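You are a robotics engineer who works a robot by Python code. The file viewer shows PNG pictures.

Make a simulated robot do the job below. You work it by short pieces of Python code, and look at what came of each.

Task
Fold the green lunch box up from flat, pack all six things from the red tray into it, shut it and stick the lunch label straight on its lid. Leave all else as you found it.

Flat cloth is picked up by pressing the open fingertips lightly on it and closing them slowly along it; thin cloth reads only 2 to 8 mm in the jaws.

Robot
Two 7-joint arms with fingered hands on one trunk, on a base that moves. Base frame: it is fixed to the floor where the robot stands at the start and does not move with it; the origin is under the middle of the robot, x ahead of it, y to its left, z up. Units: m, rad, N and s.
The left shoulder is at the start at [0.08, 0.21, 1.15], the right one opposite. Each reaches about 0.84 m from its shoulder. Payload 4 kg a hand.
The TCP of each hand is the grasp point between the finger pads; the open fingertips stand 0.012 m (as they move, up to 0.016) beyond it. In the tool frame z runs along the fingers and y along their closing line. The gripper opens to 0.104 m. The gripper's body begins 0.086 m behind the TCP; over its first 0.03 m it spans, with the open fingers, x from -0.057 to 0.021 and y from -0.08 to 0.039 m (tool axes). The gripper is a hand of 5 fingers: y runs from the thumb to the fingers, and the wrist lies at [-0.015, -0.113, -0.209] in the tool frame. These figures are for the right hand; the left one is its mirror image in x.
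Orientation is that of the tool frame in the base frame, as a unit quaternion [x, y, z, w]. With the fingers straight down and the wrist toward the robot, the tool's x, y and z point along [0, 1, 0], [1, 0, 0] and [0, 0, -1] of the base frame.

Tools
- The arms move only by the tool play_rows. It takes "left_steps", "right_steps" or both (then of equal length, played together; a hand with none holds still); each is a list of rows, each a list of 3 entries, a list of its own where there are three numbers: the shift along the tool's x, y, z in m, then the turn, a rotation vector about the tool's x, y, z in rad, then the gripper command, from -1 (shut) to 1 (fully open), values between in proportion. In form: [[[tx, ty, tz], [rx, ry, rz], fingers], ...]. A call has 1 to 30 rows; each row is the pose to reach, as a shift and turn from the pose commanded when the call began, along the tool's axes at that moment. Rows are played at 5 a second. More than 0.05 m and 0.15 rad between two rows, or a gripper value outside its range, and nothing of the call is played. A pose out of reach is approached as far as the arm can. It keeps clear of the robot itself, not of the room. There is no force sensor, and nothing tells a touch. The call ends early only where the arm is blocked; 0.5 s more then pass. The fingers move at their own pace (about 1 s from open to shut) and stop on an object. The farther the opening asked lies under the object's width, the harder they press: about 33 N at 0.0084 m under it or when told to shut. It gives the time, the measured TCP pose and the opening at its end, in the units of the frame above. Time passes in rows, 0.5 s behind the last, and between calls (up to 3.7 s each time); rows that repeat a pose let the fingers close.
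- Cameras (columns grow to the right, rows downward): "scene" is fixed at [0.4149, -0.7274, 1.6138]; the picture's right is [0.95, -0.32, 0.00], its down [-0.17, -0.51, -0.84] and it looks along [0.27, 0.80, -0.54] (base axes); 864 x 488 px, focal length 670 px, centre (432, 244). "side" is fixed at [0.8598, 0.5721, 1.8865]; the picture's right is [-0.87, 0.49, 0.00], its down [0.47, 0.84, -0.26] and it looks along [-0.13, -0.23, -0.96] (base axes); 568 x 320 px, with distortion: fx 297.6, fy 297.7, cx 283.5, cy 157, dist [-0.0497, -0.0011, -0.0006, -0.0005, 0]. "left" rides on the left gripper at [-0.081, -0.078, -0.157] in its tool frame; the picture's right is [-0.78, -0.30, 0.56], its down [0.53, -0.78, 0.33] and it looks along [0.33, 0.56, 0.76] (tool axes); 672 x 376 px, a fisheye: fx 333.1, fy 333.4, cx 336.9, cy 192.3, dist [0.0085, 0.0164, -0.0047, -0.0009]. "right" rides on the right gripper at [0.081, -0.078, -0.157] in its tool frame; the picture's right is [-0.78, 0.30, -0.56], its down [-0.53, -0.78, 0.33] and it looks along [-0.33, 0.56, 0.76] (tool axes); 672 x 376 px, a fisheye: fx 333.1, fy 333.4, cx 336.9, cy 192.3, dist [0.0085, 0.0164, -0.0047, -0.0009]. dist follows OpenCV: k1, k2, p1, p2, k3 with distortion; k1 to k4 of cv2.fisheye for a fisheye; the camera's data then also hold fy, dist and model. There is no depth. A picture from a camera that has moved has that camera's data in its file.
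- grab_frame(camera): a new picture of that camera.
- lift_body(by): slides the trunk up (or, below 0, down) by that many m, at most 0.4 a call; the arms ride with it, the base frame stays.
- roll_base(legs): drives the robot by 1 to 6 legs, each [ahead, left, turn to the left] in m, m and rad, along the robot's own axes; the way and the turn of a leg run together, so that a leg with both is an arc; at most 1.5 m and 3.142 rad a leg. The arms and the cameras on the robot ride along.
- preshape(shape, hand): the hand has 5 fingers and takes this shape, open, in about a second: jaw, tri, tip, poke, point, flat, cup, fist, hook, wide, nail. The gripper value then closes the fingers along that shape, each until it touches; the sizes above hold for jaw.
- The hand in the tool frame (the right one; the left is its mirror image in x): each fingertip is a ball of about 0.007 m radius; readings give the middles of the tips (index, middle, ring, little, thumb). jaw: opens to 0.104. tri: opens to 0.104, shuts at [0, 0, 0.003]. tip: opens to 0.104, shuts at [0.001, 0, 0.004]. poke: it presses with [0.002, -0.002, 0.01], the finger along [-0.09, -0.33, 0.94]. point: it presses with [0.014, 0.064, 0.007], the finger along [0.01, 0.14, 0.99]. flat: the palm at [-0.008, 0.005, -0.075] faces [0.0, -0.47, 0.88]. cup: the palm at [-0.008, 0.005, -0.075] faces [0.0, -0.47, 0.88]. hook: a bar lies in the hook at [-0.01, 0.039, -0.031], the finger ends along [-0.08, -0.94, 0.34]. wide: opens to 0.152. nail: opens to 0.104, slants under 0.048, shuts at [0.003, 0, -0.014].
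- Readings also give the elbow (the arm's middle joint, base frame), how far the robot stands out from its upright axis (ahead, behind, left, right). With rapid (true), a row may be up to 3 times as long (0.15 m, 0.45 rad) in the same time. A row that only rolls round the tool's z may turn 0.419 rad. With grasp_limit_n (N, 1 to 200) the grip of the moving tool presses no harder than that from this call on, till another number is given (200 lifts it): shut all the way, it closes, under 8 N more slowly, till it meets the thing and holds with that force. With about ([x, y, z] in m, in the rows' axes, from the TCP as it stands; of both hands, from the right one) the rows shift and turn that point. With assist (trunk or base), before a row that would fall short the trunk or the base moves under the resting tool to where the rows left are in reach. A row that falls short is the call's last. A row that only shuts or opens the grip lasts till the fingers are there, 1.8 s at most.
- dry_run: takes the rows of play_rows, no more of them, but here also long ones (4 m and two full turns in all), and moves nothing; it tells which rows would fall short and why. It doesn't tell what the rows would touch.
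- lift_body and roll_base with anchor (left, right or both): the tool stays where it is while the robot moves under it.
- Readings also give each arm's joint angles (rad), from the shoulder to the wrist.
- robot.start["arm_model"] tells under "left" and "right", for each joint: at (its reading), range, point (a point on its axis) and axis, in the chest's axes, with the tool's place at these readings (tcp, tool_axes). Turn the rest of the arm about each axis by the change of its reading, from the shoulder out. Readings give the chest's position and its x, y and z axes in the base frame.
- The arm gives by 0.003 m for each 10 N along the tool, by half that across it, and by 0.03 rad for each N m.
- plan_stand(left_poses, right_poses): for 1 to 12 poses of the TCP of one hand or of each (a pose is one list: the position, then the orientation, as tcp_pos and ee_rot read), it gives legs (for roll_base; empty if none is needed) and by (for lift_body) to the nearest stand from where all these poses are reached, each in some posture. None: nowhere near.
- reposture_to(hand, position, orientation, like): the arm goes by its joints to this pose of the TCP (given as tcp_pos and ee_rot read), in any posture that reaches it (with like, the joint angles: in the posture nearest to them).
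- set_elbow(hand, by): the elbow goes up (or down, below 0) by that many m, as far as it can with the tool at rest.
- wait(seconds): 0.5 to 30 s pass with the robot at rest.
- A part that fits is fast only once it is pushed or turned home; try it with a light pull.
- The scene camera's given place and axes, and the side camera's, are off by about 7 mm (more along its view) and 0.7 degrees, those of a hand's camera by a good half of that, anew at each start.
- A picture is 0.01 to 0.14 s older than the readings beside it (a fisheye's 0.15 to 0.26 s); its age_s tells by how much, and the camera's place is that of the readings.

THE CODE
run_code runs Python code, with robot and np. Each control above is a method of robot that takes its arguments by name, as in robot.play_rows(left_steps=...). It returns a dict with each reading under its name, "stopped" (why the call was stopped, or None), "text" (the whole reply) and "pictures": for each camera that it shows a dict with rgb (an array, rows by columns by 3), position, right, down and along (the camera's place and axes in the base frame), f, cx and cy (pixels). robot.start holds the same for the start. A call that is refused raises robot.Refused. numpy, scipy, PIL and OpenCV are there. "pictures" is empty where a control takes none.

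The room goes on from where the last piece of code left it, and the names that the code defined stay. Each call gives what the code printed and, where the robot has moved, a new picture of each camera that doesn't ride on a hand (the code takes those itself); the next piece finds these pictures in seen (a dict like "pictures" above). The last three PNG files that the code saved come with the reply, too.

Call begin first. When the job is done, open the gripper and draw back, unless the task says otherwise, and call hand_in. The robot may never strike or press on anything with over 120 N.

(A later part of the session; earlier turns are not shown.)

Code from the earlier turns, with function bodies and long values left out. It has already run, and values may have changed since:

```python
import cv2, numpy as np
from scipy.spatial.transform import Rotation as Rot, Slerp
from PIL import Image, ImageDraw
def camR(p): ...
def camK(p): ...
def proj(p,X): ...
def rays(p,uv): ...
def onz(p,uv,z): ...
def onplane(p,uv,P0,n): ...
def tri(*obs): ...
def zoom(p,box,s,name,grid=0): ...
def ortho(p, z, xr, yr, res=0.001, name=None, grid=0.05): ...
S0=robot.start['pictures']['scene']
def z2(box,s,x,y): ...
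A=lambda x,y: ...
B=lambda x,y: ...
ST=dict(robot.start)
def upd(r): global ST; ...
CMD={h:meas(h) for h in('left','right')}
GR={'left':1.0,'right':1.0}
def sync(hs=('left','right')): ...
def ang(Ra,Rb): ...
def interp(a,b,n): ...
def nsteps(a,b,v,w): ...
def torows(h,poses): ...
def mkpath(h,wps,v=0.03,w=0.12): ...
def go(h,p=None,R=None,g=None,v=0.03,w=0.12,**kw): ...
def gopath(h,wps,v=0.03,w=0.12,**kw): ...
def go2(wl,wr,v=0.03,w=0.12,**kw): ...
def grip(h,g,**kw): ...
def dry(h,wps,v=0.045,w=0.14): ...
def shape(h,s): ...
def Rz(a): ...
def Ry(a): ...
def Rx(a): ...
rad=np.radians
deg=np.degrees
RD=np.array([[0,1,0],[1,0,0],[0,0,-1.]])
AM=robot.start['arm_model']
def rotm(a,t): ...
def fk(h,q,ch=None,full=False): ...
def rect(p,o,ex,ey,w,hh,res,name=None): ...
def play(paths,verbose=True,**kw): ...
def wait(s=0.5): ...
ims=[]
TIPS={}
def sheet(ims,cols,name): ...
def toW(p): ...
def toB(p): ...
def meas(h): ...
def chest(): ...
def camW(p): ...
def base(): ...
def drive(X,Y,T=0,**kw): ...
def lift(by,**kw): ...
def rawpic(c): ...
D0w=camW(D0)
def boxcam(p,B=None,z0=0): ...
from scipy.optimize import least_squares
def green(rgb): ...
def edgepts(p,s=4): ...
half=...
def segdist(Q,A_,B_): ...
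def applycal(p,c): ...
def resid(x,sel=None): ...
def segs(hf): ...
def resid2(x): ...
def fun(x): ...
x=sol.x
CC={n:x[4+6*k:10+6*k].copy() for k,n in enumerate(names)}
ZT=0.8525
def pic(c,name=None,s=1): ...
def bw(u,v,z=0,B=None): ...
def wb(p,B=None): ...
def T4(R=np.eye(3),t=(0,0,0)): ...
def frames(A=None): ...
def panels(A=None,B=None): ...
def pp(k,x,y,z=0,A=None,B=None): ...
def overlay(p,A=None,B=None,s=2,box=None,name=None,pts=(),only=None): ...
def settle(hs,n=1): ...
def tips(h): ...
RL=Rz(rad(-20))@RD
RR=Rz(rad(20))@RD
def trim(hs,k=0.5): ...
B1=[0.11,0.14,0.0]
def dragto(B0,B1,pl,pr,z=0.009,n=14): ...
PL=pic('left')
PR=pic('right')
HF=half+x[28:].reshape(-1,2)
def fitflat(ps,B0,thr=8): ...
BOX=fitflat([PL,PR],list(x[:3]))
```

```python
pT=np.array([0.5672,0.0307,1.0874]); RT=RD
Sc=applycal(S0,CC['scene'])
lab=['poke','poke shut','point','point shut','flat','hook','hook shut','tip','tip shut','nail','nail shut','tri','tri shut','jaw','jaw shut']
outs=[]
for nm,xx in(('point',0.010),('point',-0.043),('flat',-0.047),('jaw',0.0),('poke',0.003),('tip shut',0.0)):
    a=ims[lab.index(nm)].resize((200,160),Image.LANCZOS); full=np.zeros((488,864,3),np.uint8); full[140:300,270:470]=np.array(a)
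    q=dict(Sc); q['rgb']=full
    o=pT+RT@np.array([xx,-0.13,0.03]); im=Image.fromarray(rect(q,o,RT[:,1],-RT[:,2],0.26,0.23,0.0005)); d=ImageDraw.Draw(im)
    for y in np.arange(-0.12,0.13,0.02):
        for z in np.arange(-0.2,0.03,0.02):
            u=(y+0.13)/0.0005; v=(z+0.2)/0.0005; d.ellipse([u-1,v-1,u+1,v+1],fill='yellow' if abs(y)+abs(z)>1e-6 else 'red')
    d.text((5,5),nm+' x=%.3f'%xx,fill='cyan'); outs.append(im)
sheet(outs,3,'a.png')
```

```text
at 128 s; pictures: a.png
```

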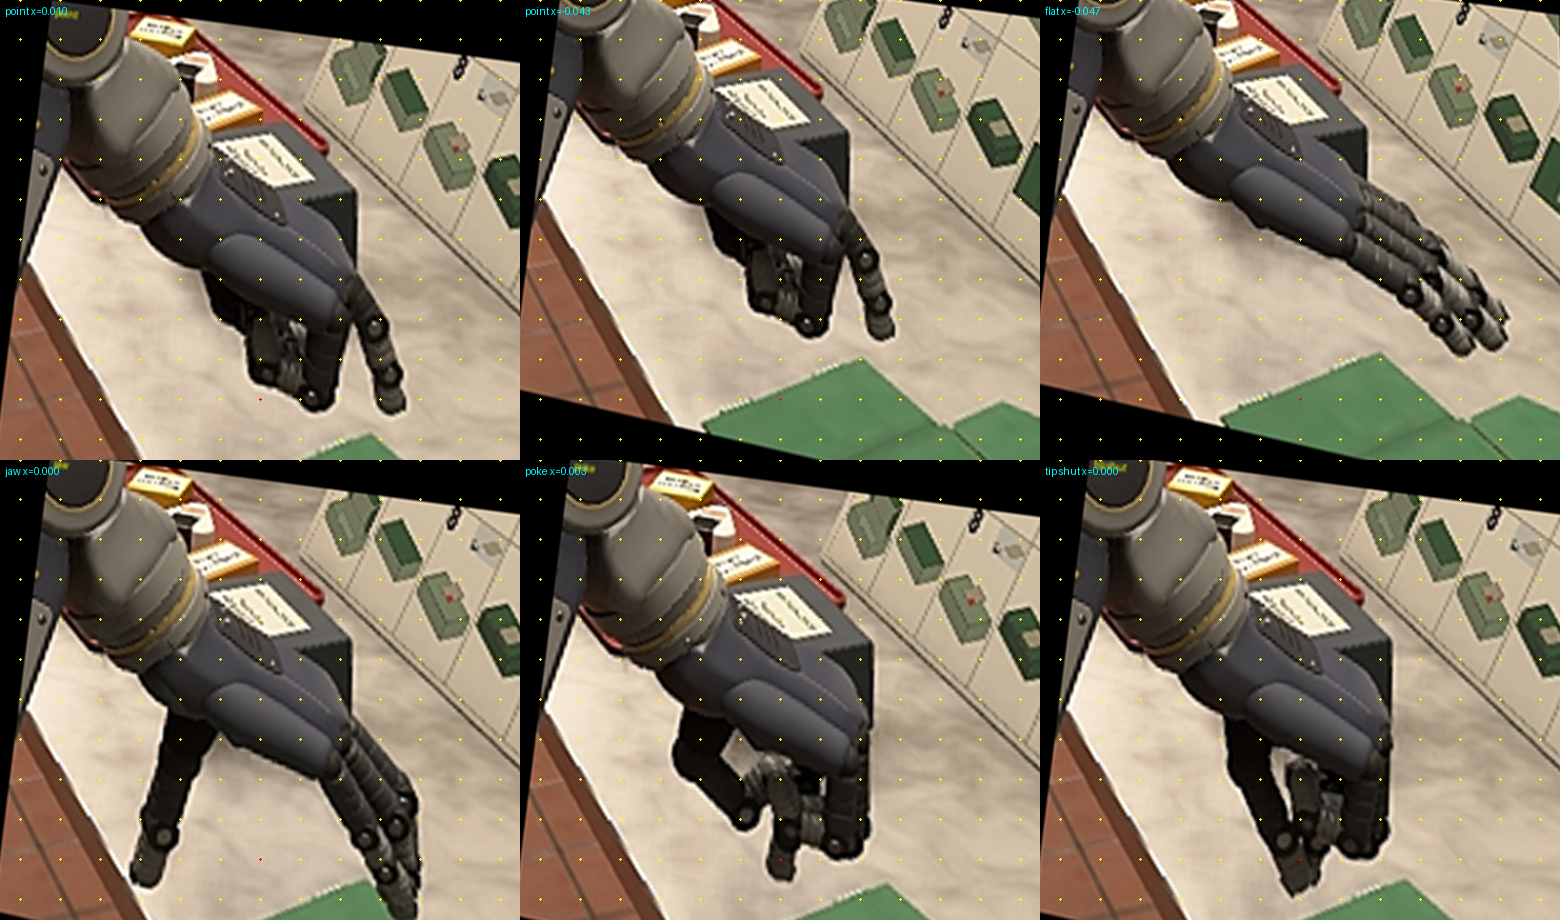

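```python
SH={'point':[[0.0140,0.0635,0.0],[-0.010,-0.0075,-0.057],[-0.025,-0.009,-0.061],[-0.037,-0.010,-0.066],[0.018,0.031,-0.027]],
    'poke':[[0.0025,0.0,0.003],[-0.009,-0.004,-0.047],[-0.025,-0.007,-0.055],[-0.037,-0.009,-0.062],[0.006,-0.003,-0.041]],
    'flat':TIPS['flat'],'hook':TIPS['hook'],
    'jaw':[[0.006,0.059,0.003],[-0.011,0.059,0.004],[-0.028,0.06,0],[-0.043,0.057,-0.019],[0,-0.06,0.002]],
    'jawshut':[[0.006,0.007,0.004],[-0.011,0.007,0.004],[-0.027,0.008,0],[-0.042,0.01,-0.012],[0,-0.008,0.003]]}
KN=np.array([[0.008,0.029,-0.073],[-0.010,0.031,-0.071],[-0.028,0.028,-0.074],[-0.045,0.022,-0.079]])
def mir(h,v):
    v=np.array(v,float); return v*[-1,1,1] if h=='left' else v
def handspheres(h,tp):
    tp=np.array(tp,float); S=[];N=[]
    def cap(a,b,r0,r1,nm):
        n=max(2,int(np.linalg.norm(b-a)/0.006)+1)
        for t in np.linspace(0,1,n): S.append(np.r_[a+(b-a)*t,r0+(r1-r0)*t]); N.append(nm)
    for i in range(4):
        L=np.array([0.045,0.025,0.019])*(1 if i<3 else 0.92); d=tp[i]-KN[i]; D=np.hypot(d[1],d[2])
        bs=np.linspace(0,1.9,96); w=L[0]+L[1]*np.exp(1j*bs)+L[2]*np.exp(1j*1.8*bs); k=np.argmin(abs(abs(w)-D)); b=bs[k]
        a0=np.arctan2(d[2],d[1])-np.angle(w[k]); c1=L[0]*np.exp(1j*a0); c2=c1+L[1]*np.exp(1j*(a0+b))
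        p1=KN[i]+[d[0]*0.5,c1.real,c1.imag]; p2=KN[i]+[d[0]*0.8,c2.real,c2.imag]
        cap(KN[i],p1,0.009,0.008,'f%dp'%i); cap(p1,p2,0.008,0.0075,'f%dm'%i); cap(p2,tp[i],0.0075,0.007,'f%dt'%i)
        cap(KN[i],np.array([-0.015+(KN[i][0]+0.018)*0.7,-0.04,-0.122]),0.011,0.018,'palm')
    tb=np.array([0.004,-0.033,-0.088]); d=tp[4]-tb; D=np.linalg.norm(d); l1,l2=0.07,0.027
    a=(D*D+l1*l1-l2*l2)/(2*D); hh=np.sqrt(max(l1*l1-a*a,0)); n=np.array([0,-d[2],d[1]]); n/=np.linalg.norm(n); ip=tb+d/D*min(a,D-0.005)+n*hh
    cap(tb,ip,0.016,0.009,'thp'); cap(ip,tp[4],0.009,0.007,'tht')
    cap(np.array([-0.015,-0.058,-0.136]),np.array([-0.015,-0.113,-0.209]),0.036,0.045,'wrist')
    cap(np.array([0.081,-0.078,-0.157]),np.array([0.085,-0.086,-0.168]),0.02,0.024,'cam'); cap(np.array([0.02,-0.08,-0.165]),np.array([0.081,-0.086,-0.168]),0.008,0.008,'cam')
    S=np.array(S); S[:,:3]=mir(h,S[:,:3]); return S,np.array(N)
def hs_world(h,p,R,sh):
    tp=SH[sh] if isinstance(sh,str) else sh; S,N=handspheres(h,tp); return np.c_[p+S[:,:3]@R.T,S[:,3]],N
def polydist(X,P):
    n=np.cross(P[1]-P[0],P[2]-P[1]); n/=np.linalg.norm(n); e1=(P[1]-P[0])/np.linalg.norm(P[1]-P[0]); e2=np.cross(n,e1)
    Q=np.c_[(P-P[0])@e1,(P-P[0])@e2]; Y=np.c_[(X-P[0])@e1,(X-P[0])@e2]; hgt=(X-P[0])@n
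    d=np.roll(Q,-1,0)-Q; t=np.clip(((Y[:,None]-Q)*d).sum(2)/(d*d).sum(1),0,1); dd=np.linalg.norm(Y[:,None]-(Q+t[...,None]*d),axis=2).min(1)
    cr=d[:,0]*(Y[:,None,1]-Q[:,1])-d[:,1]*(Y[:,None,0]-Q[:,0]); ins=(cr>=0).all(1)|(cr<=0).all(1)
    return np.hypot(np.where(ins,0,dd),hgt)-0.001
def tabledist(X):
    lo=np.array([-0.005,0.004,ZT-0.04]); hi=np.array([0.62,1.25,ZT-0.001]); d=np.maximum(lo-X,X-hi); return np.linalg.norm(np.maximum(d,0),axis=1)+np.minimum(d.max(1),0)
def clear(h,p,R,sh,A=None,B=None,thr=0.008,other=None):
    S,N=hs_world(h,p,R,sh); out=[]
    ds={k:polydist(S[:,:3],P) for k,P in panels(A,B).items()}; ds['table']=tabledist(S[:,:3])
    if other is not None:
        O,_=hs_world(*other); ds['OTHER']=(np.linalg.norm(S[:,None,:3]-O[:,:3],axis=2)-O[:,3]).min(1)-0.02
    for k,d in ds.items():
        d=d-S[:,3]
        if d.min()<thr: out.append('%s:%s %d'%(k,N[d.argmin()],round(d.min()*1000)))
    return ' | '.join(out)
RH=Ry(rad(-62))@RD
def Rf(yaw,pitch,roll=0): return Rz(rad(yaw))@Ry(rad(pitch))@Rx(rad(roll))@RH
def tcp(h,tip,R,sh='point',i=0): return np.array(tip)-R@mir(h,SH[sh][i])
# arm model with the offset seen at the start removed
_c0=(np.array(robot.start['chest position']),np.array(robot.start['chest axes']).T)
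COR={}
for h in AM:
    p,R=fk(h,robot.start[h+'_joint angles'],(np.zeros(3),np.eye(3))); pm=_c0[1].T@(np.array(robot.start[h+'_tcp_pos'])-_c0[0]); Rm=_c0[1].T@Rot.from_quat(robot.start[h+'_ee_rot']).as_matrix()
    COR[h]=(pm-Rm@R.T@p,Rm@R.T)
def chm(h,b=None,z=None):
    cp,cR=chest()
    if b is not None: cp=np.array([b[0]-0.005,b[1]+0.008,cp[2] if z is None else z]); cR=Rz(b[2])
    return cp+cR@COR[h][0], cR@COR[h][1]
def ik(h,p,R,q0=None,b=None,z=None,iters=60):
    q=np.array(ST[h+'_joint angles'] if q0 is None else q0,float); lo,hi=np.array(AM[h]['range']).T; ch=chm(h,b,z)
    for it in range(iters):
        pc,Rc,pts,ax=fk(h,q,ch,True); e=np.r_[p-pc,Rot.from_matrix(R@Rc.T).as_rotvec()*0.3]
        J=np.r_[np.cross(ax,pc-pts).T,ax.T*0.3]; Ji=J.T@np.linalg.inv(J@J.T+1e-4*np.eye(6))
        u=(q-(lo+hi)/2)/((hi-lo)/2); dq=Ji@e+(np.eye(7)-Ji@J)@(-0.15*u**5 if it<iters-8 else 0*u); dq*=min(1,0.3/max(abs(dq).max(),1e-9)); q=np.clip(q+dq,lo+0.01,hi-0.01)
    pc,Rc,pts,ax=fk(h,q,ch,True); return q,np.linalg.norm(p-pc)+0.3*ang(R,Rc),np.minimum(q-lo,hi-q),pts
def ikpath(h,poses,b=None,z=None,q0=None,show=True):
    q=q0; worst=9
    for p,R,*_ in poses:
        q,e,mg,pts=ik(h,p,R,q,b,z); worst=min(worst,mg.min() if e<0.002 else -e)
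        if show: print(q.round(2),'err %.3f'%e,'margin %.2f j%d'%(mg.min(),mg.argmin()+1),'elbow',pts[3].round(2))
    return worst
for h in AM: print(fk(h,ST[h+'_joint angles'],chm(h))[0],meas(h)[0])
hd=deg(BOX[2])
holdR=(bw(0.045,-0.07,0.0085),Rz(rad(hd+50))@RD)
FP=[]
for a in range(0,131,10):
    R=Rf(hd-40,np.interp(a,[0,60,130],[15,30,50])); tp_=pp('F',0.056,-0.085,-0.008,{'F':a}); p=tcp('left',tp_,R); FP.append((p,R))
    print(a,clear('left',p,R,'point',{'F':a},other=('right',*holdR,'poke')),'  R:',clear('right',*holdR,'poke',{'F':a}))
ikpath('left',FP[::3],(-0.5,0.25,0),1.22); ikpath('right',[holdR],(-0.5,0.25,0),1.22)
```

```text
[0.0817 0.3447 1.0125] [0.0831 0.3429 1.0116]
[ 0.0803 -0.0598  1.0117] [ 0.0811 -0.0612  1.0116]
0 F:f0t -6 | FL:f3p 5   R: base:f0t -3 | table:f0t -1
10 F:f0t -6 | FL:f3p 5   R: base:f0t -3 | table:f0t -1
20 F:f0t -7 | FL:f3p 5   R: base:f0t -3 | table:f0t -1
30 F:f0t -8 | FL:f3p 6   R: base:f0t -3 | table:f0t -1
40 F:f0t -7 | FL:f3p 8   R: base:f0t -3 | table:f0t -1
50 F:f0m -7   R: base:f0t -3 | table:f0t -1
60 F:f0m -5   R: base:f0t -3 | table:f0t -1
70 F:f0m -3   R: base:f0t -3 | table:f0t -1
80 F:f0t -1   R: base:f0t -3 | table:f0t -1
90 F:f0t 0   R: base:f0t -3 | table:f0t -1
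100 F:f0t 0   R: base:f0t -3 | table:f0t -1
110 F:f0t 0   R: base:f0t -3 | table:f0t -1
120 F:f0t 0   R: base:f0t -3 | table:f0t -1
130 F:f0t 0   R: base:f0t -3 | table:f0t -1
[ 1.49  0.69 -2.44  1.53  1.08  0.51 -0.48] err 0.000 margin 0.12 j3 elbow [-0.42  0.67  1.  ]
[ 1.38  0.86 -2.4   1.76  1.75  0.43 -1.01] err 0.000 margin 0.17 j3 elbow [-0.39  0.7   1.04]
[ 1.13  1.12 -2.31  1.88  2.35  0.54 -1.27] err 0.000 margin 0.25 j3 elbow [-0.32  0.73  1.1 ]
[ 0.83  1.5  -2.33  1.9   2.7   0.6  -1.09] err 0.000 margin 0.16 j5 elbow [-0.23  0.7   1.21]
[ 0.56  1.8  -2.49  1.81  2.84  0.48 -0.77] err 0.000 margin 0.03 j5 elbow [-0.19  0.63  1.3 ]
[ 0.07  1.24 -1.07  0.3   1.56 -1.01 -1.06] err 0.000 margin 0.27 j4 elbow [-0.15  0.01  1.11]
at 128 s; pictures: none, as the robot has not moved
```

```python
Dc=applycal(D0w,CC['side'])
ortho(Dc,0.0,(-1.6,1.2),(-1.6,2.2),0.003,'a.png',0.2)
zoom(Dc,(340,0,568,200),5,'b.png',20);
for z in(0.8,0.9,1.0,1.1,1.2): print(z,onz(Dc,[(478,18),(568,88)],z))
```

```text
0.8 [[-0.9395  0.6749  0.8   ]
 [-0.9413  1.1646  0.8   ]]
0.9 [[-0.8196  0.6787  0.9   ]
 [-0.8212  1.1234  0.9   ]]
1.0 [[-0.6997  0.6825  1.    ]
 [-0.7012  1.0822  1.    ]]
1.1 [[-0.5798  0.6864  1.1   ]
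 [-0.5812  1.041   1.1   ]]
1.2 [[-0.46    0.6902  1.2   ]
 [-0.4611  0.9997  1.2   ]]
at 128 s; pictures: a.png, b.png
```

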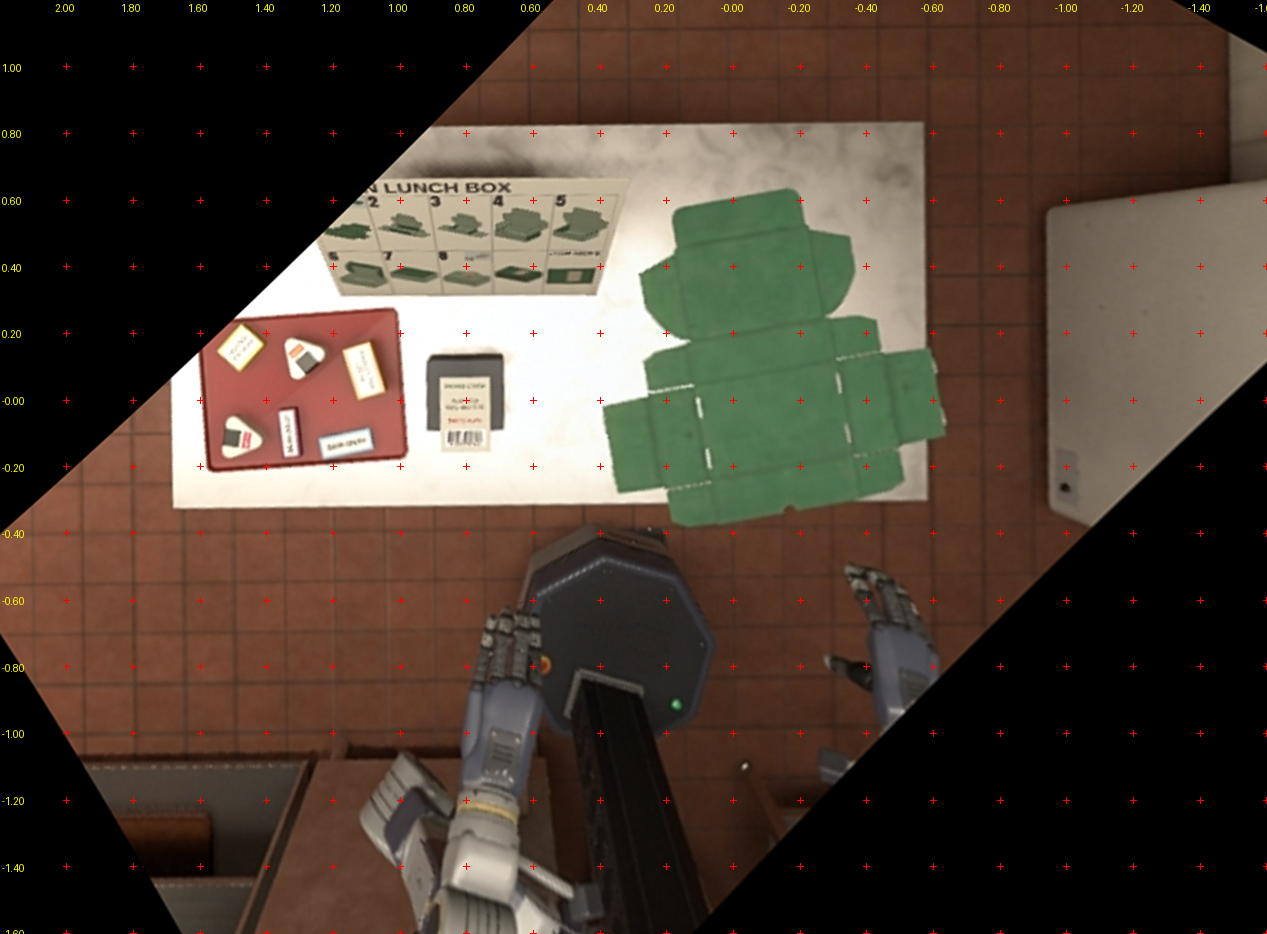

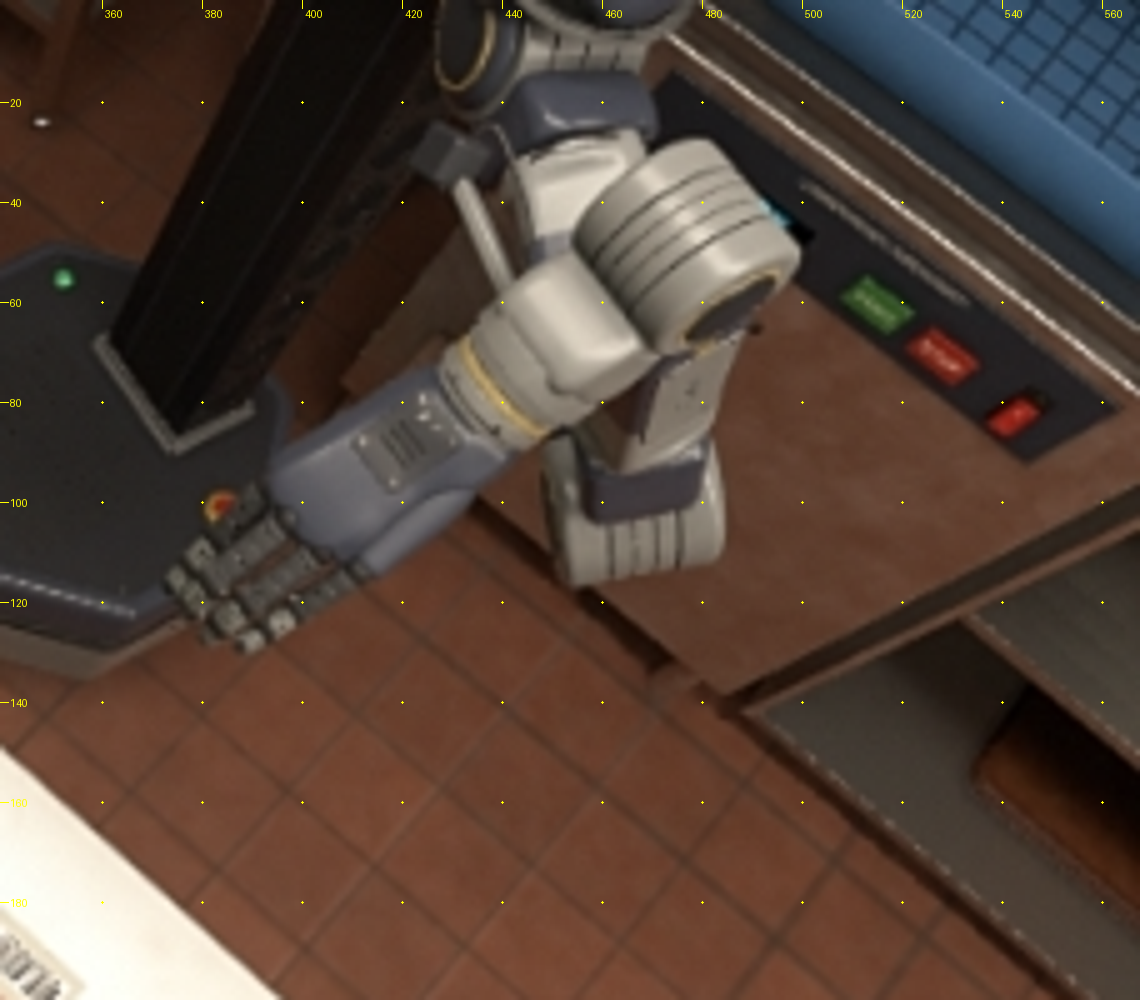

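```python
drive(-0.46,0.25,0)
shape('left','point')
go('right',holdR[0]+[0,0,0.04],holdR[1]); trim('right'); go('right',holdR[0],v=0.01)
R=Rf(hd-40,15)
pre=pp('F',0.11,-0.11,-0.03,{'F':0})
wps=[(tcp('left',pre+[0,0,0.10],R),R),(tcp('left',pre,R),R)]
dry('left',wps+[(tcp('left',pp('F',0.057,-0.085,-0.022),R),R)]+FP[1:])
```

```text
base [-0.4655  0.2431 -0.0015] None
left point [[-0.0146, 0.0639, -0.0011], [0.0103, -0.0078, -0.0518], [0.0253, -0.0102, -0.0605], [0.0369, -0.0103, -0.0632], [-0.0185, 0.0316, -0.0256]] 0.0962
right at [0.1862 0.1939 0.8997] err mm [ 1.9  0.6 -1.3] ang 0.006 open 0.0 t 134.5
right at [0.1846 0.1942 0.8641] err mm [0.2 0.8 3.1] ang 0.0 open 0.0 t 137.0
every row is in reach
left fingertips at the last pose, as now bent (base frame): [[0.676, 0.12, 0.901], [0.604, 0.163, 0.942], [0.604, 0.178, 0.946], [0.606, 0.19, 0.951], [0.638, 0.125, 0.92]]
at 137 s; pictures: scene, side
```

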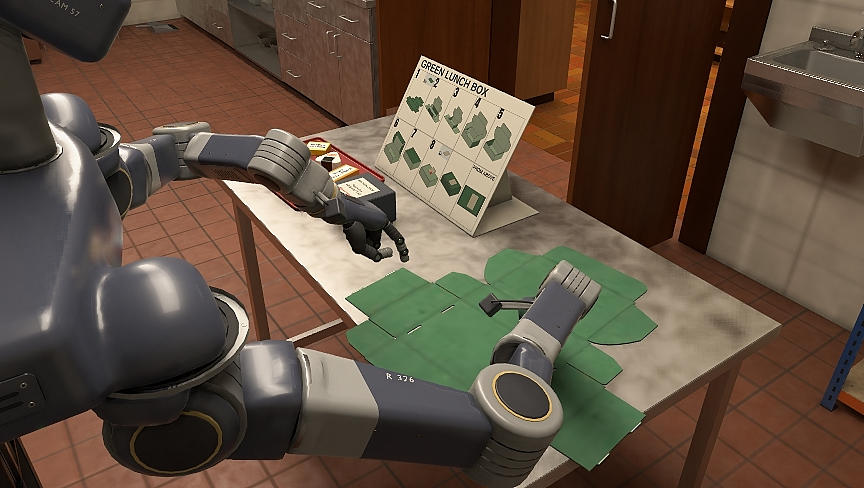

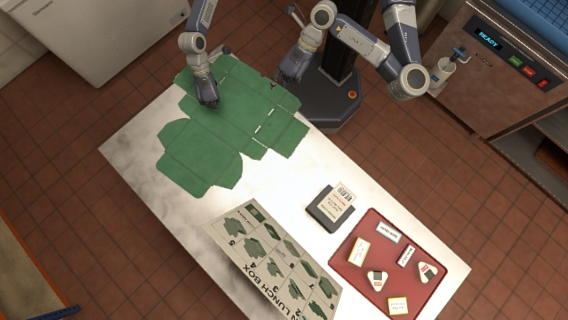

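```python
gopath('left',wps); trim('left')
go('left',tcp('left',pp('F',0.057,-0.085,-0.022),R),R,v=0.015)
a=overlay(pic('left'),s=1.5)
gopath('left',FP[:6],v=0.012); wait(0.5)
b=overlay(pic('left'),{'F':55},s=1.5); c=overlay(pic('right'),{'F':55},s=1.5)
sheet([a,b,c],1,'a.png')
```

```text
left at [-0.1074  0.3639  0.7759] err mm [ 1.4  0.2 -0.2] ang 0.005 open 0.0962 t 141.5
left at [-0.0507  0.3478  0.7832] err mm [ 1.6 -0.4 -0.9] ang 0.006 open 0.0962 t 144.5
left at [-0.0443  0.355   0.8561] err mm [ 1.1 -0.3  1.8] ang 0.009 open 0.0 t 146.6
at 147 s; pictures: scene, side, a.png
```

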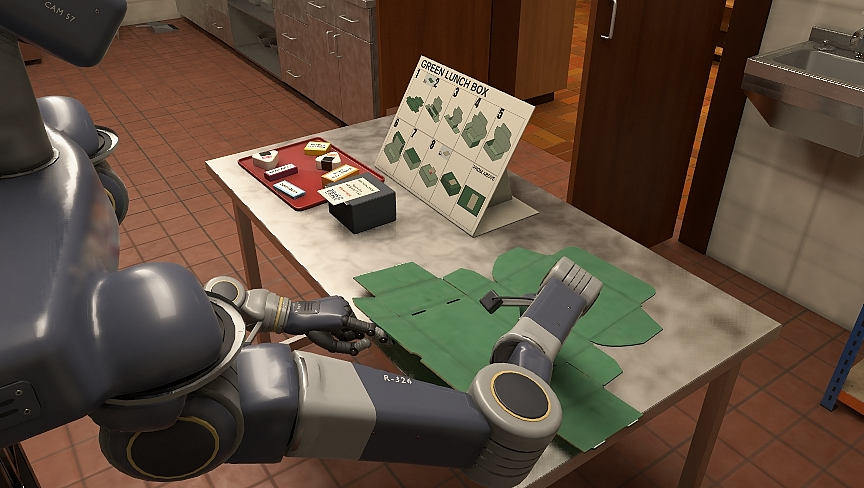

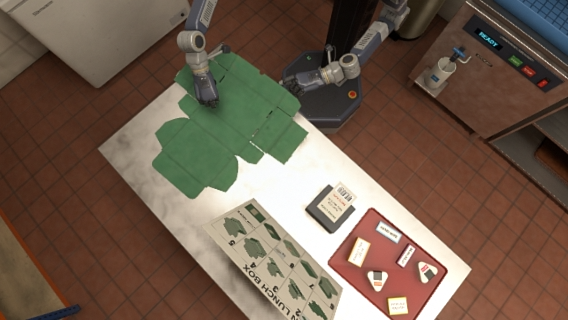

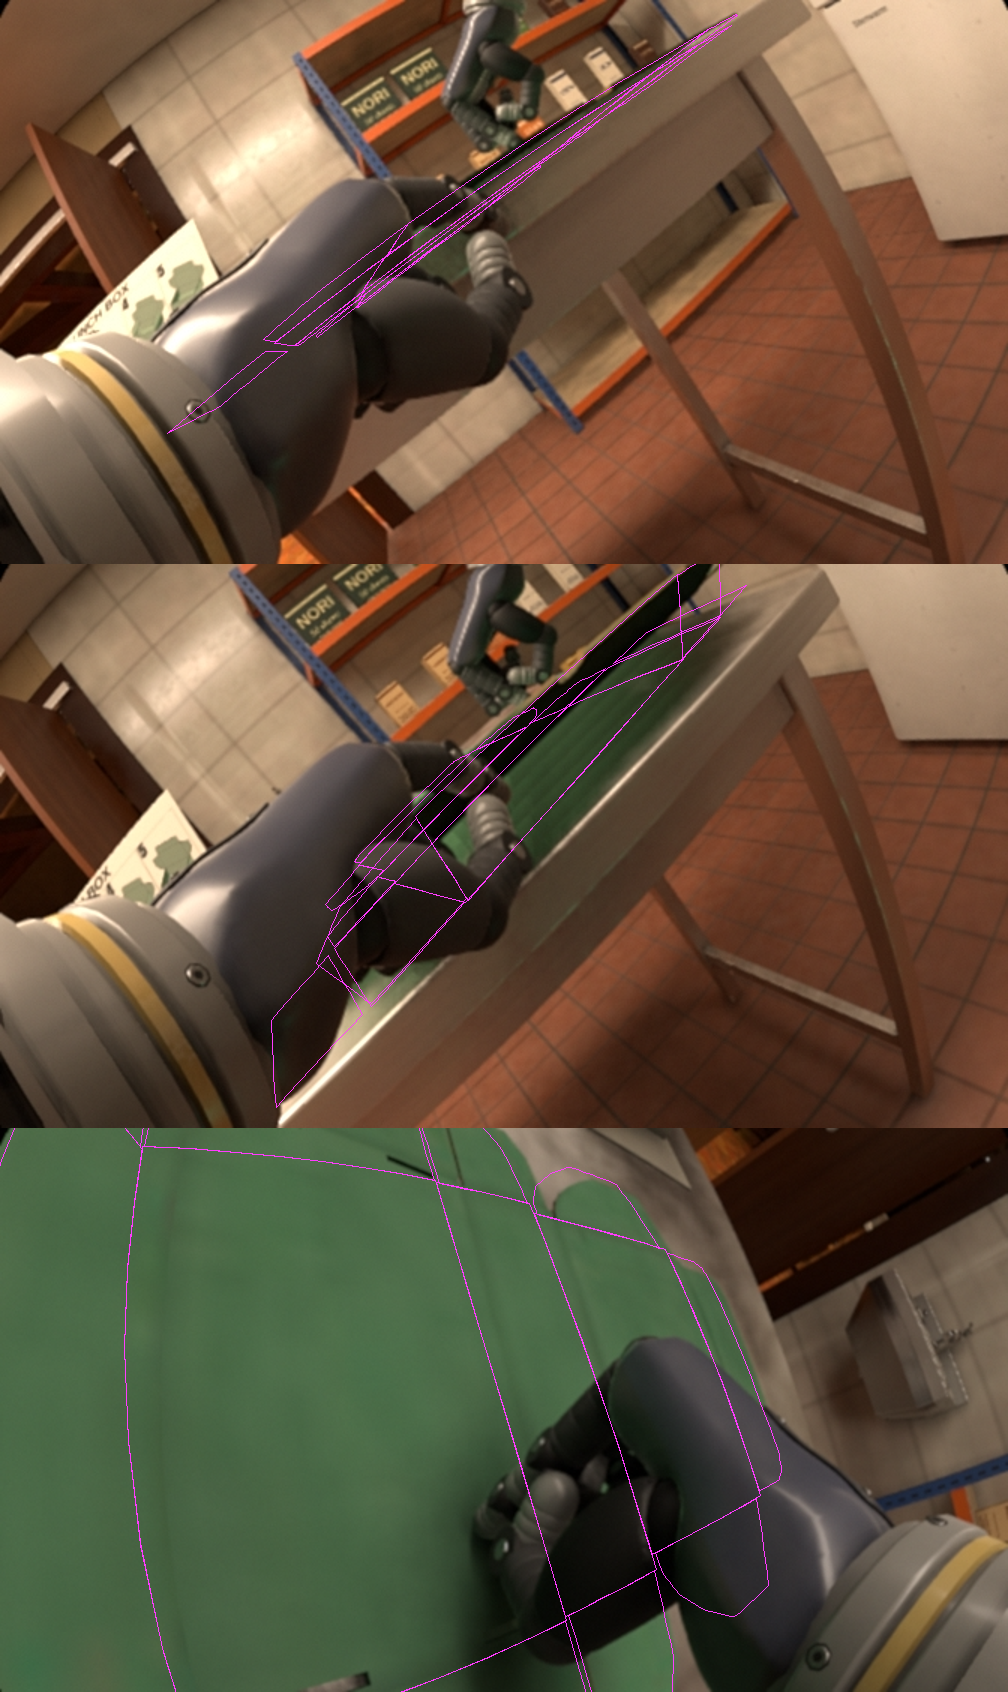

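```python
a=overlay(pic('scene'),{'F':55},s=3,box=(320,230,700,480))
p0,R0_=CMD['left']
gopath('left',[(p0+[-0.04,0.02,0],R0_),(p0+[-0.05,0.05,0.12],R0_),(bw(-0.08,0.17,0.15),Rz(rad(0))@Ry(rad(-5))@RD)]); wait(1)
PS=pic('scene'); PL=pic('left')
b=overlay(PS,{'F':30},s=3,box=(320,230,700,480)); sheet([a,b],1,'a.png'); overlay(PL,{'F':30},name='b.png');
```

```text
left at [0.0206 0.4075 1.0029] err mm [ 1.  -0.5  0.4] ang 0.003 open 0.0 t 150.5
at 152 s; pictures: scene, side, a.png, b.png
```

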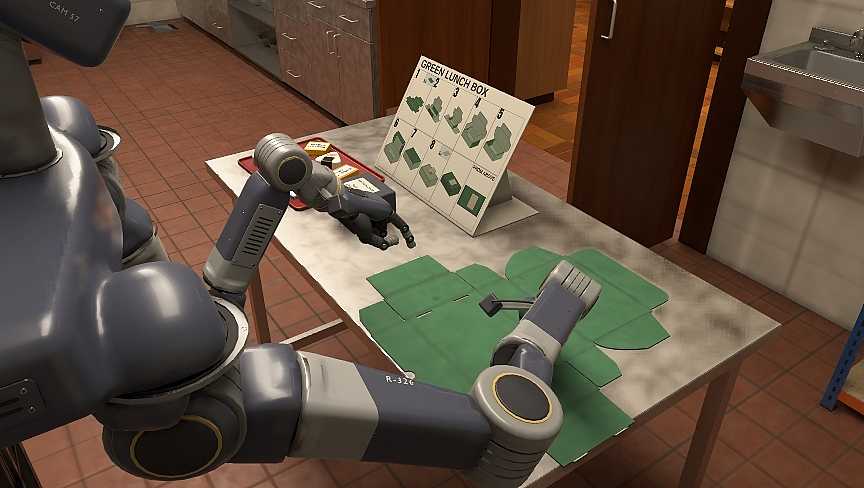

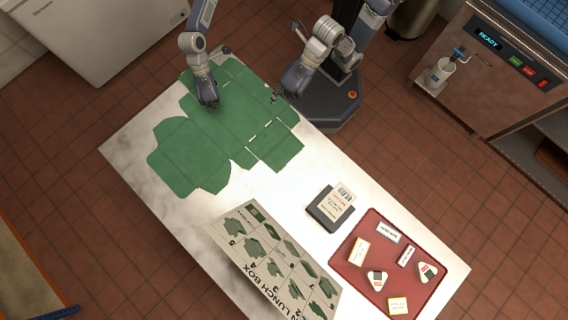

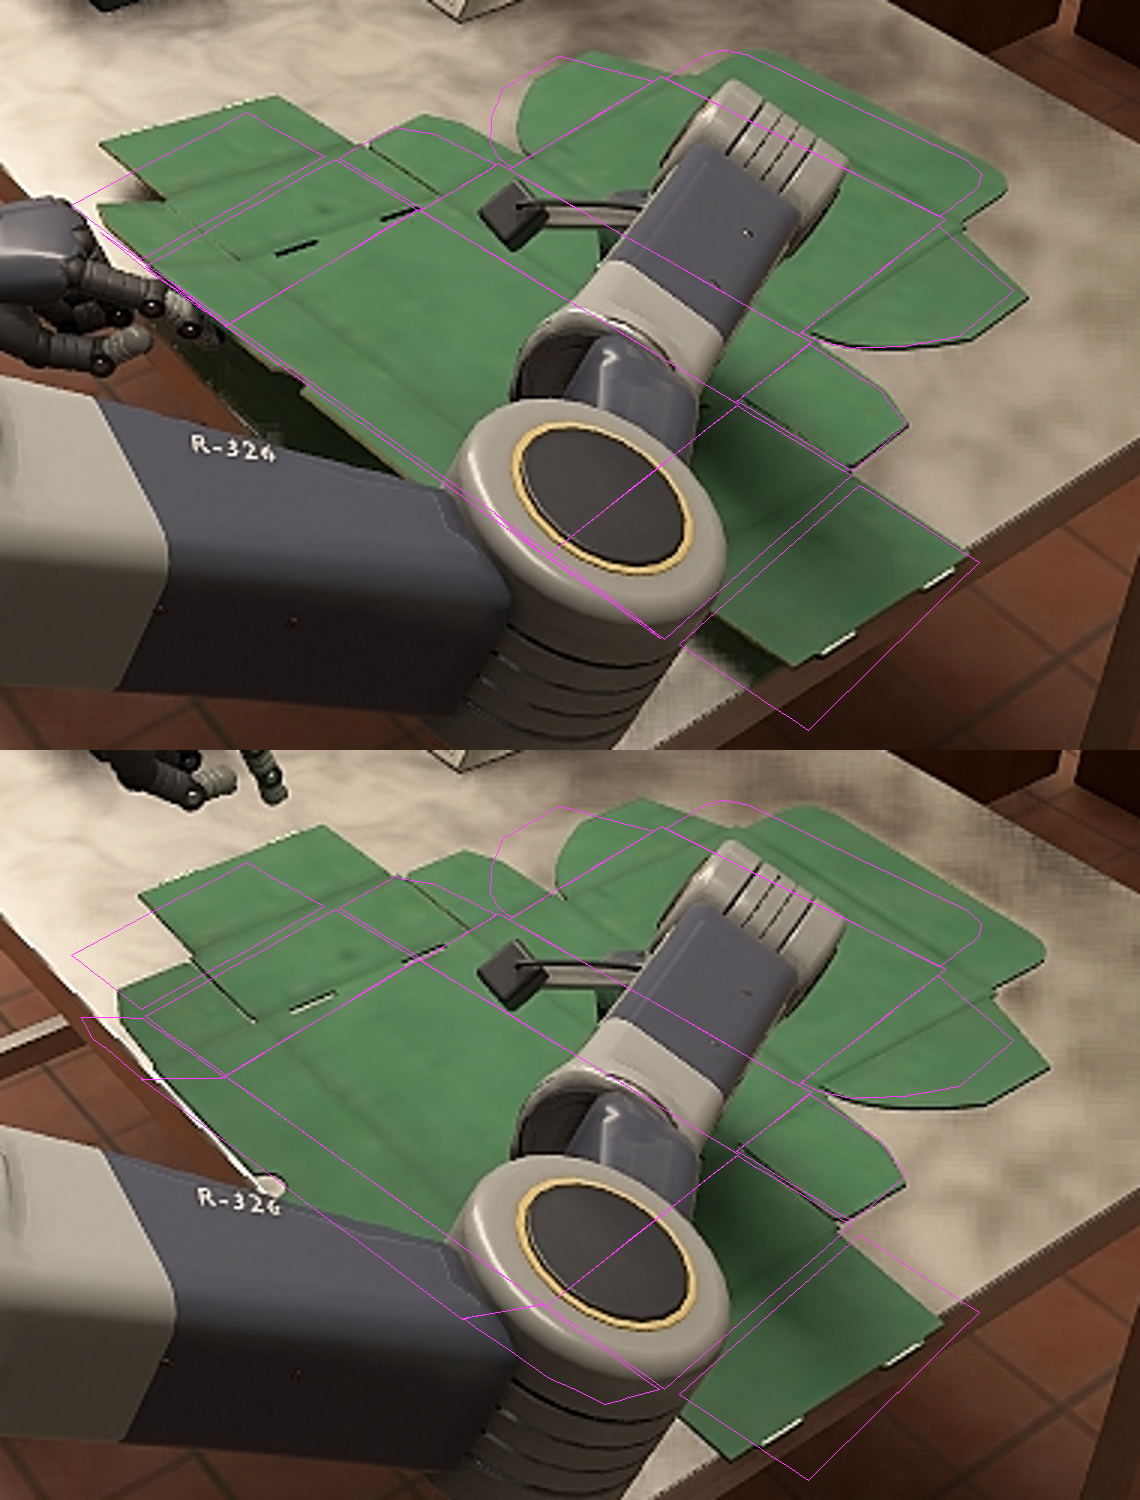

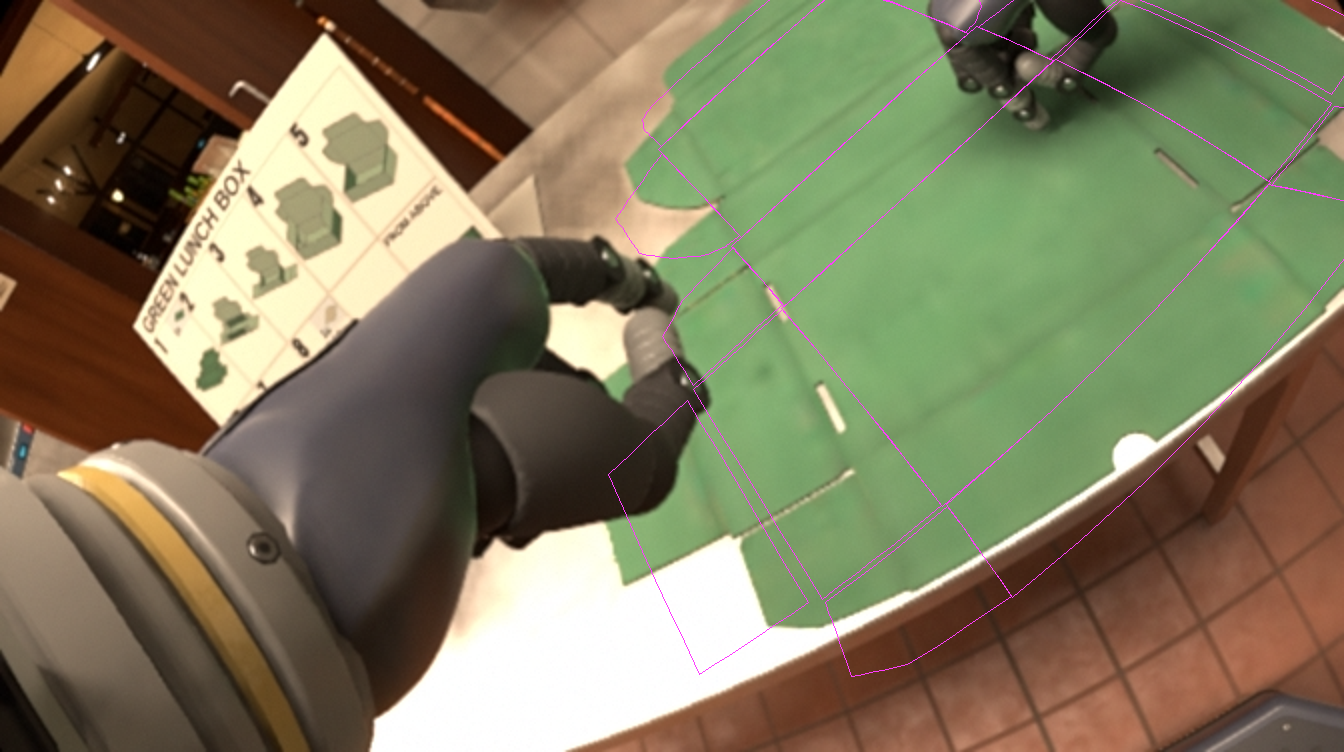

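```python
print(meas('right')[0],CMD['right'][0],ST['right_fingertips'])
go('right',CMD['right'][0]+[0,0,0.03],v=0.015)
go('right',(0.08,0.02,1.02),RD); wait(0.5)
PR=pic('right'); PS=pic('scene'); PD=pic('side')
BOX=fitflat([PL,PR],[0.15,0.26,0.0])
overlay(PR,name='a.png'); ortho(PR,ZT,(-0.05,0.4),(-0.08,0.4),0.0005,'b.png',0.02);
```

```text
[0.1844 0.1933 0.8656] [0.1844 0.1933 0.861 ] [[0.0018, 0.0009, 0.0034], [-0.0083, -0.0045, -0.0476], [-0.025, -0.0075, -0.0555], [-0.0373, -0.009, -0.0611], [0.0054, -0.0028, -0.0413]]
right at [0.1851 0.1935 0.8918] err mm [0.7 0.2 0.8] ang 0.002 open 0.0 t 152.8
right at [0.0808 0.0172 1.0215] err mm [ 0.8 -2.8  1.5] ang 0.005 open 0.0 t 155.3
fit [0.15   0.2737 0.0049] 0.54 587
at 156 s; pictures: scene, side, a.png, b.png
```

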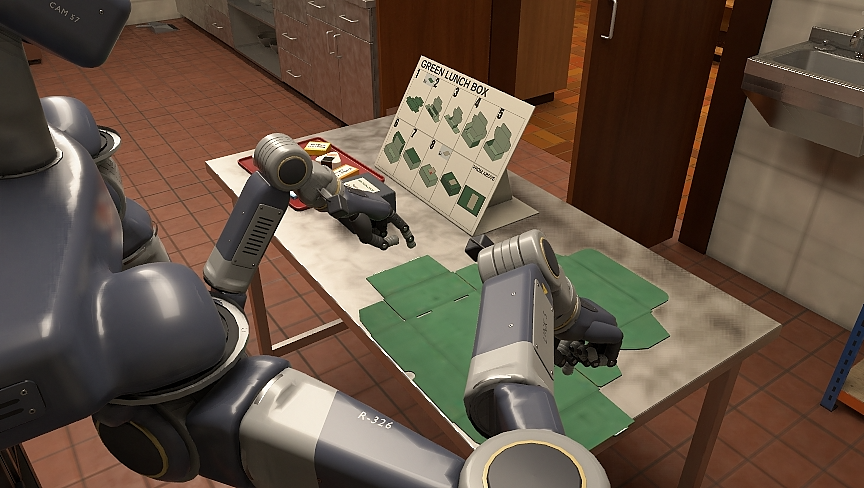

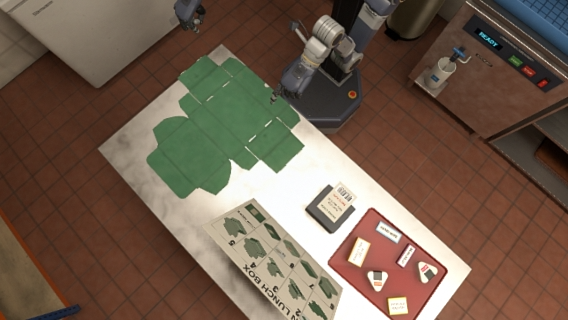

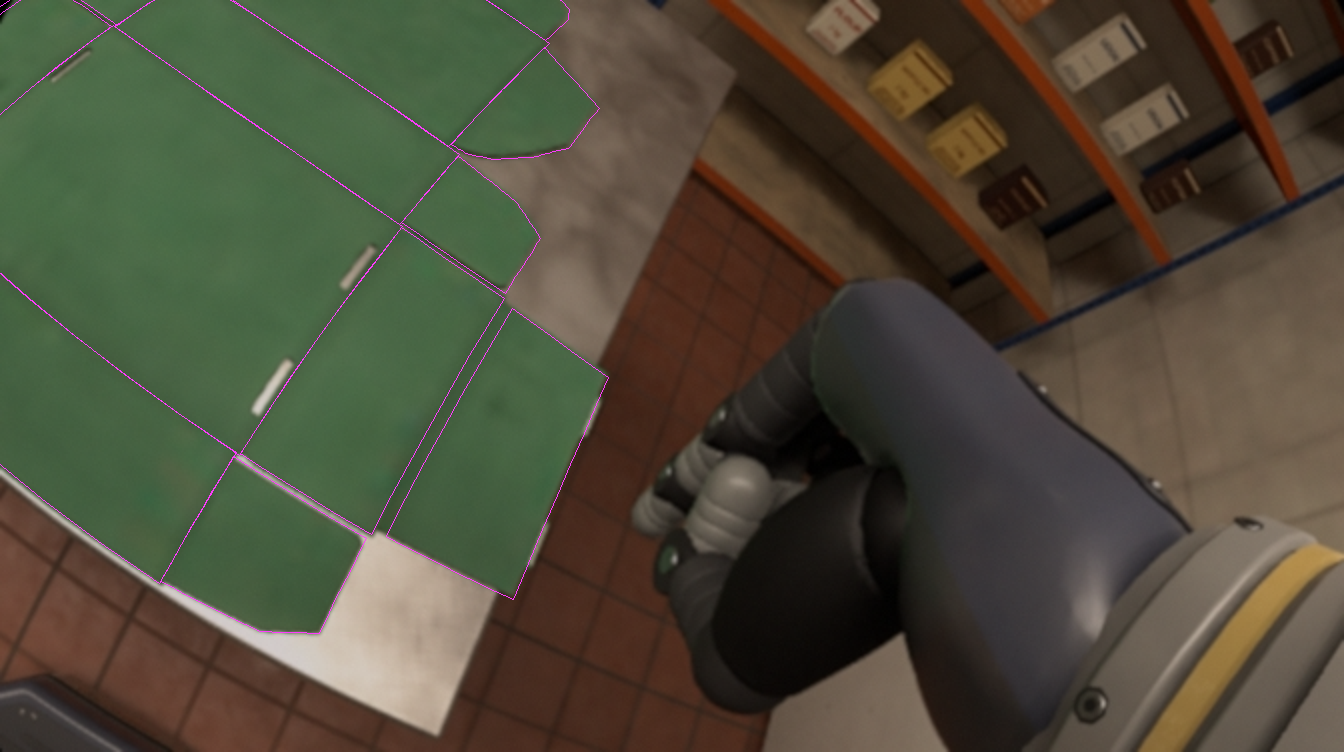

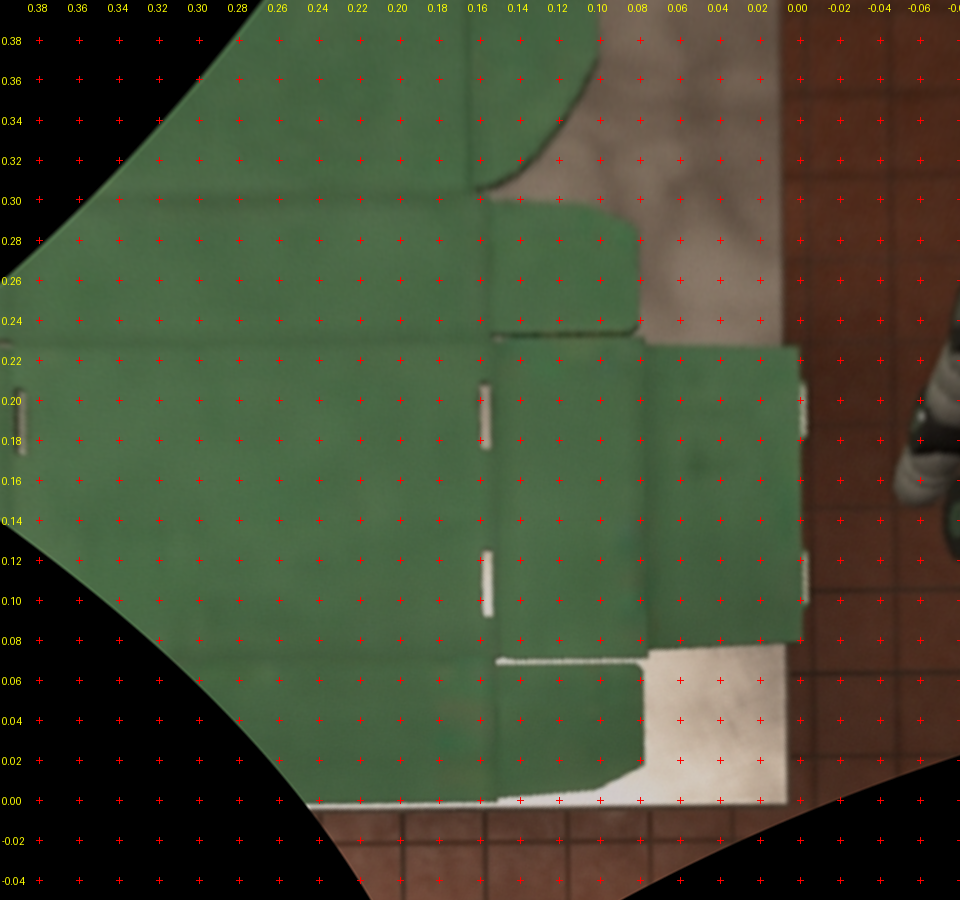

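```python
shape('left','poke')
zt=0.0088
go2([(bw(0.105,0.225,0.04),RD)],[(bw(0.105,-0.225,0.04),RD)]); trim(['left','right'])
for z in(0.012,0.010,0.008):
    go2([(bw(0.105,0.225,z),RD)],[(bw(0.105,-0.225,z),RD)],v=0.015,verbose=False); print(z,[round(meas(h)[0][2]-ZT,4) for h in CMD])
go2([(bw(0.105,0.225,zt),RD),(bw(0.08-0.037,0.225,zt),RD)],[(bw(0.105,-0.225,zt),RD),(bw(0.08-0.037,-0.225,zt),RD)],v=0.006)
PS=pic('scene');PL=pic('left');PR=pic('right')
B2=fitflat([PL,PR,PS],[BOX[0]-0.03,BOX[1],BOX[2]])
overlay(PL,B=B2,name='a.png');
```

```text
left poke [[-0.0029, 0.0059, 0.0045], [0.0086, -0.0038, -0.0426], [0.0252, -0.0071, -0.0526], [0.0371, -0.0095, -0.0547], [-0.0102, 0.0007, -0.0389]] 0.0
left at [0.2536 0.4967 0.8942] err mm [-0.3 -2.5  1.7] ang 0.003 open 0.0 t 160.1
right at [0.255  0.0485 0.8959] err mm [-1.1 -0.7  3.4] ang 0.005 open 0.0 t 160.1
0.012 [np.float64(0.0104), np.float64(0.0097)]
0.01 [np.float64(0.0096), np.float64(0.0101)]
0.008 [np.float64(0.0085), np.float64(0.0097)]
left at [0.1896 0.4991 0.8631] err mm [-2.3  0.2  1.8] ang 0.005 open 0.0 t 166.6
right at [0.1943 0.0471 0.8596] err mm [ 0.2 -1.8 -1.7] ang 0.005 open 0.0 t 166.6
fit [ 0.1174  0.2725 -0.0027] 1.01 715
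at 167 s; pictures: scene, side, a.png
```

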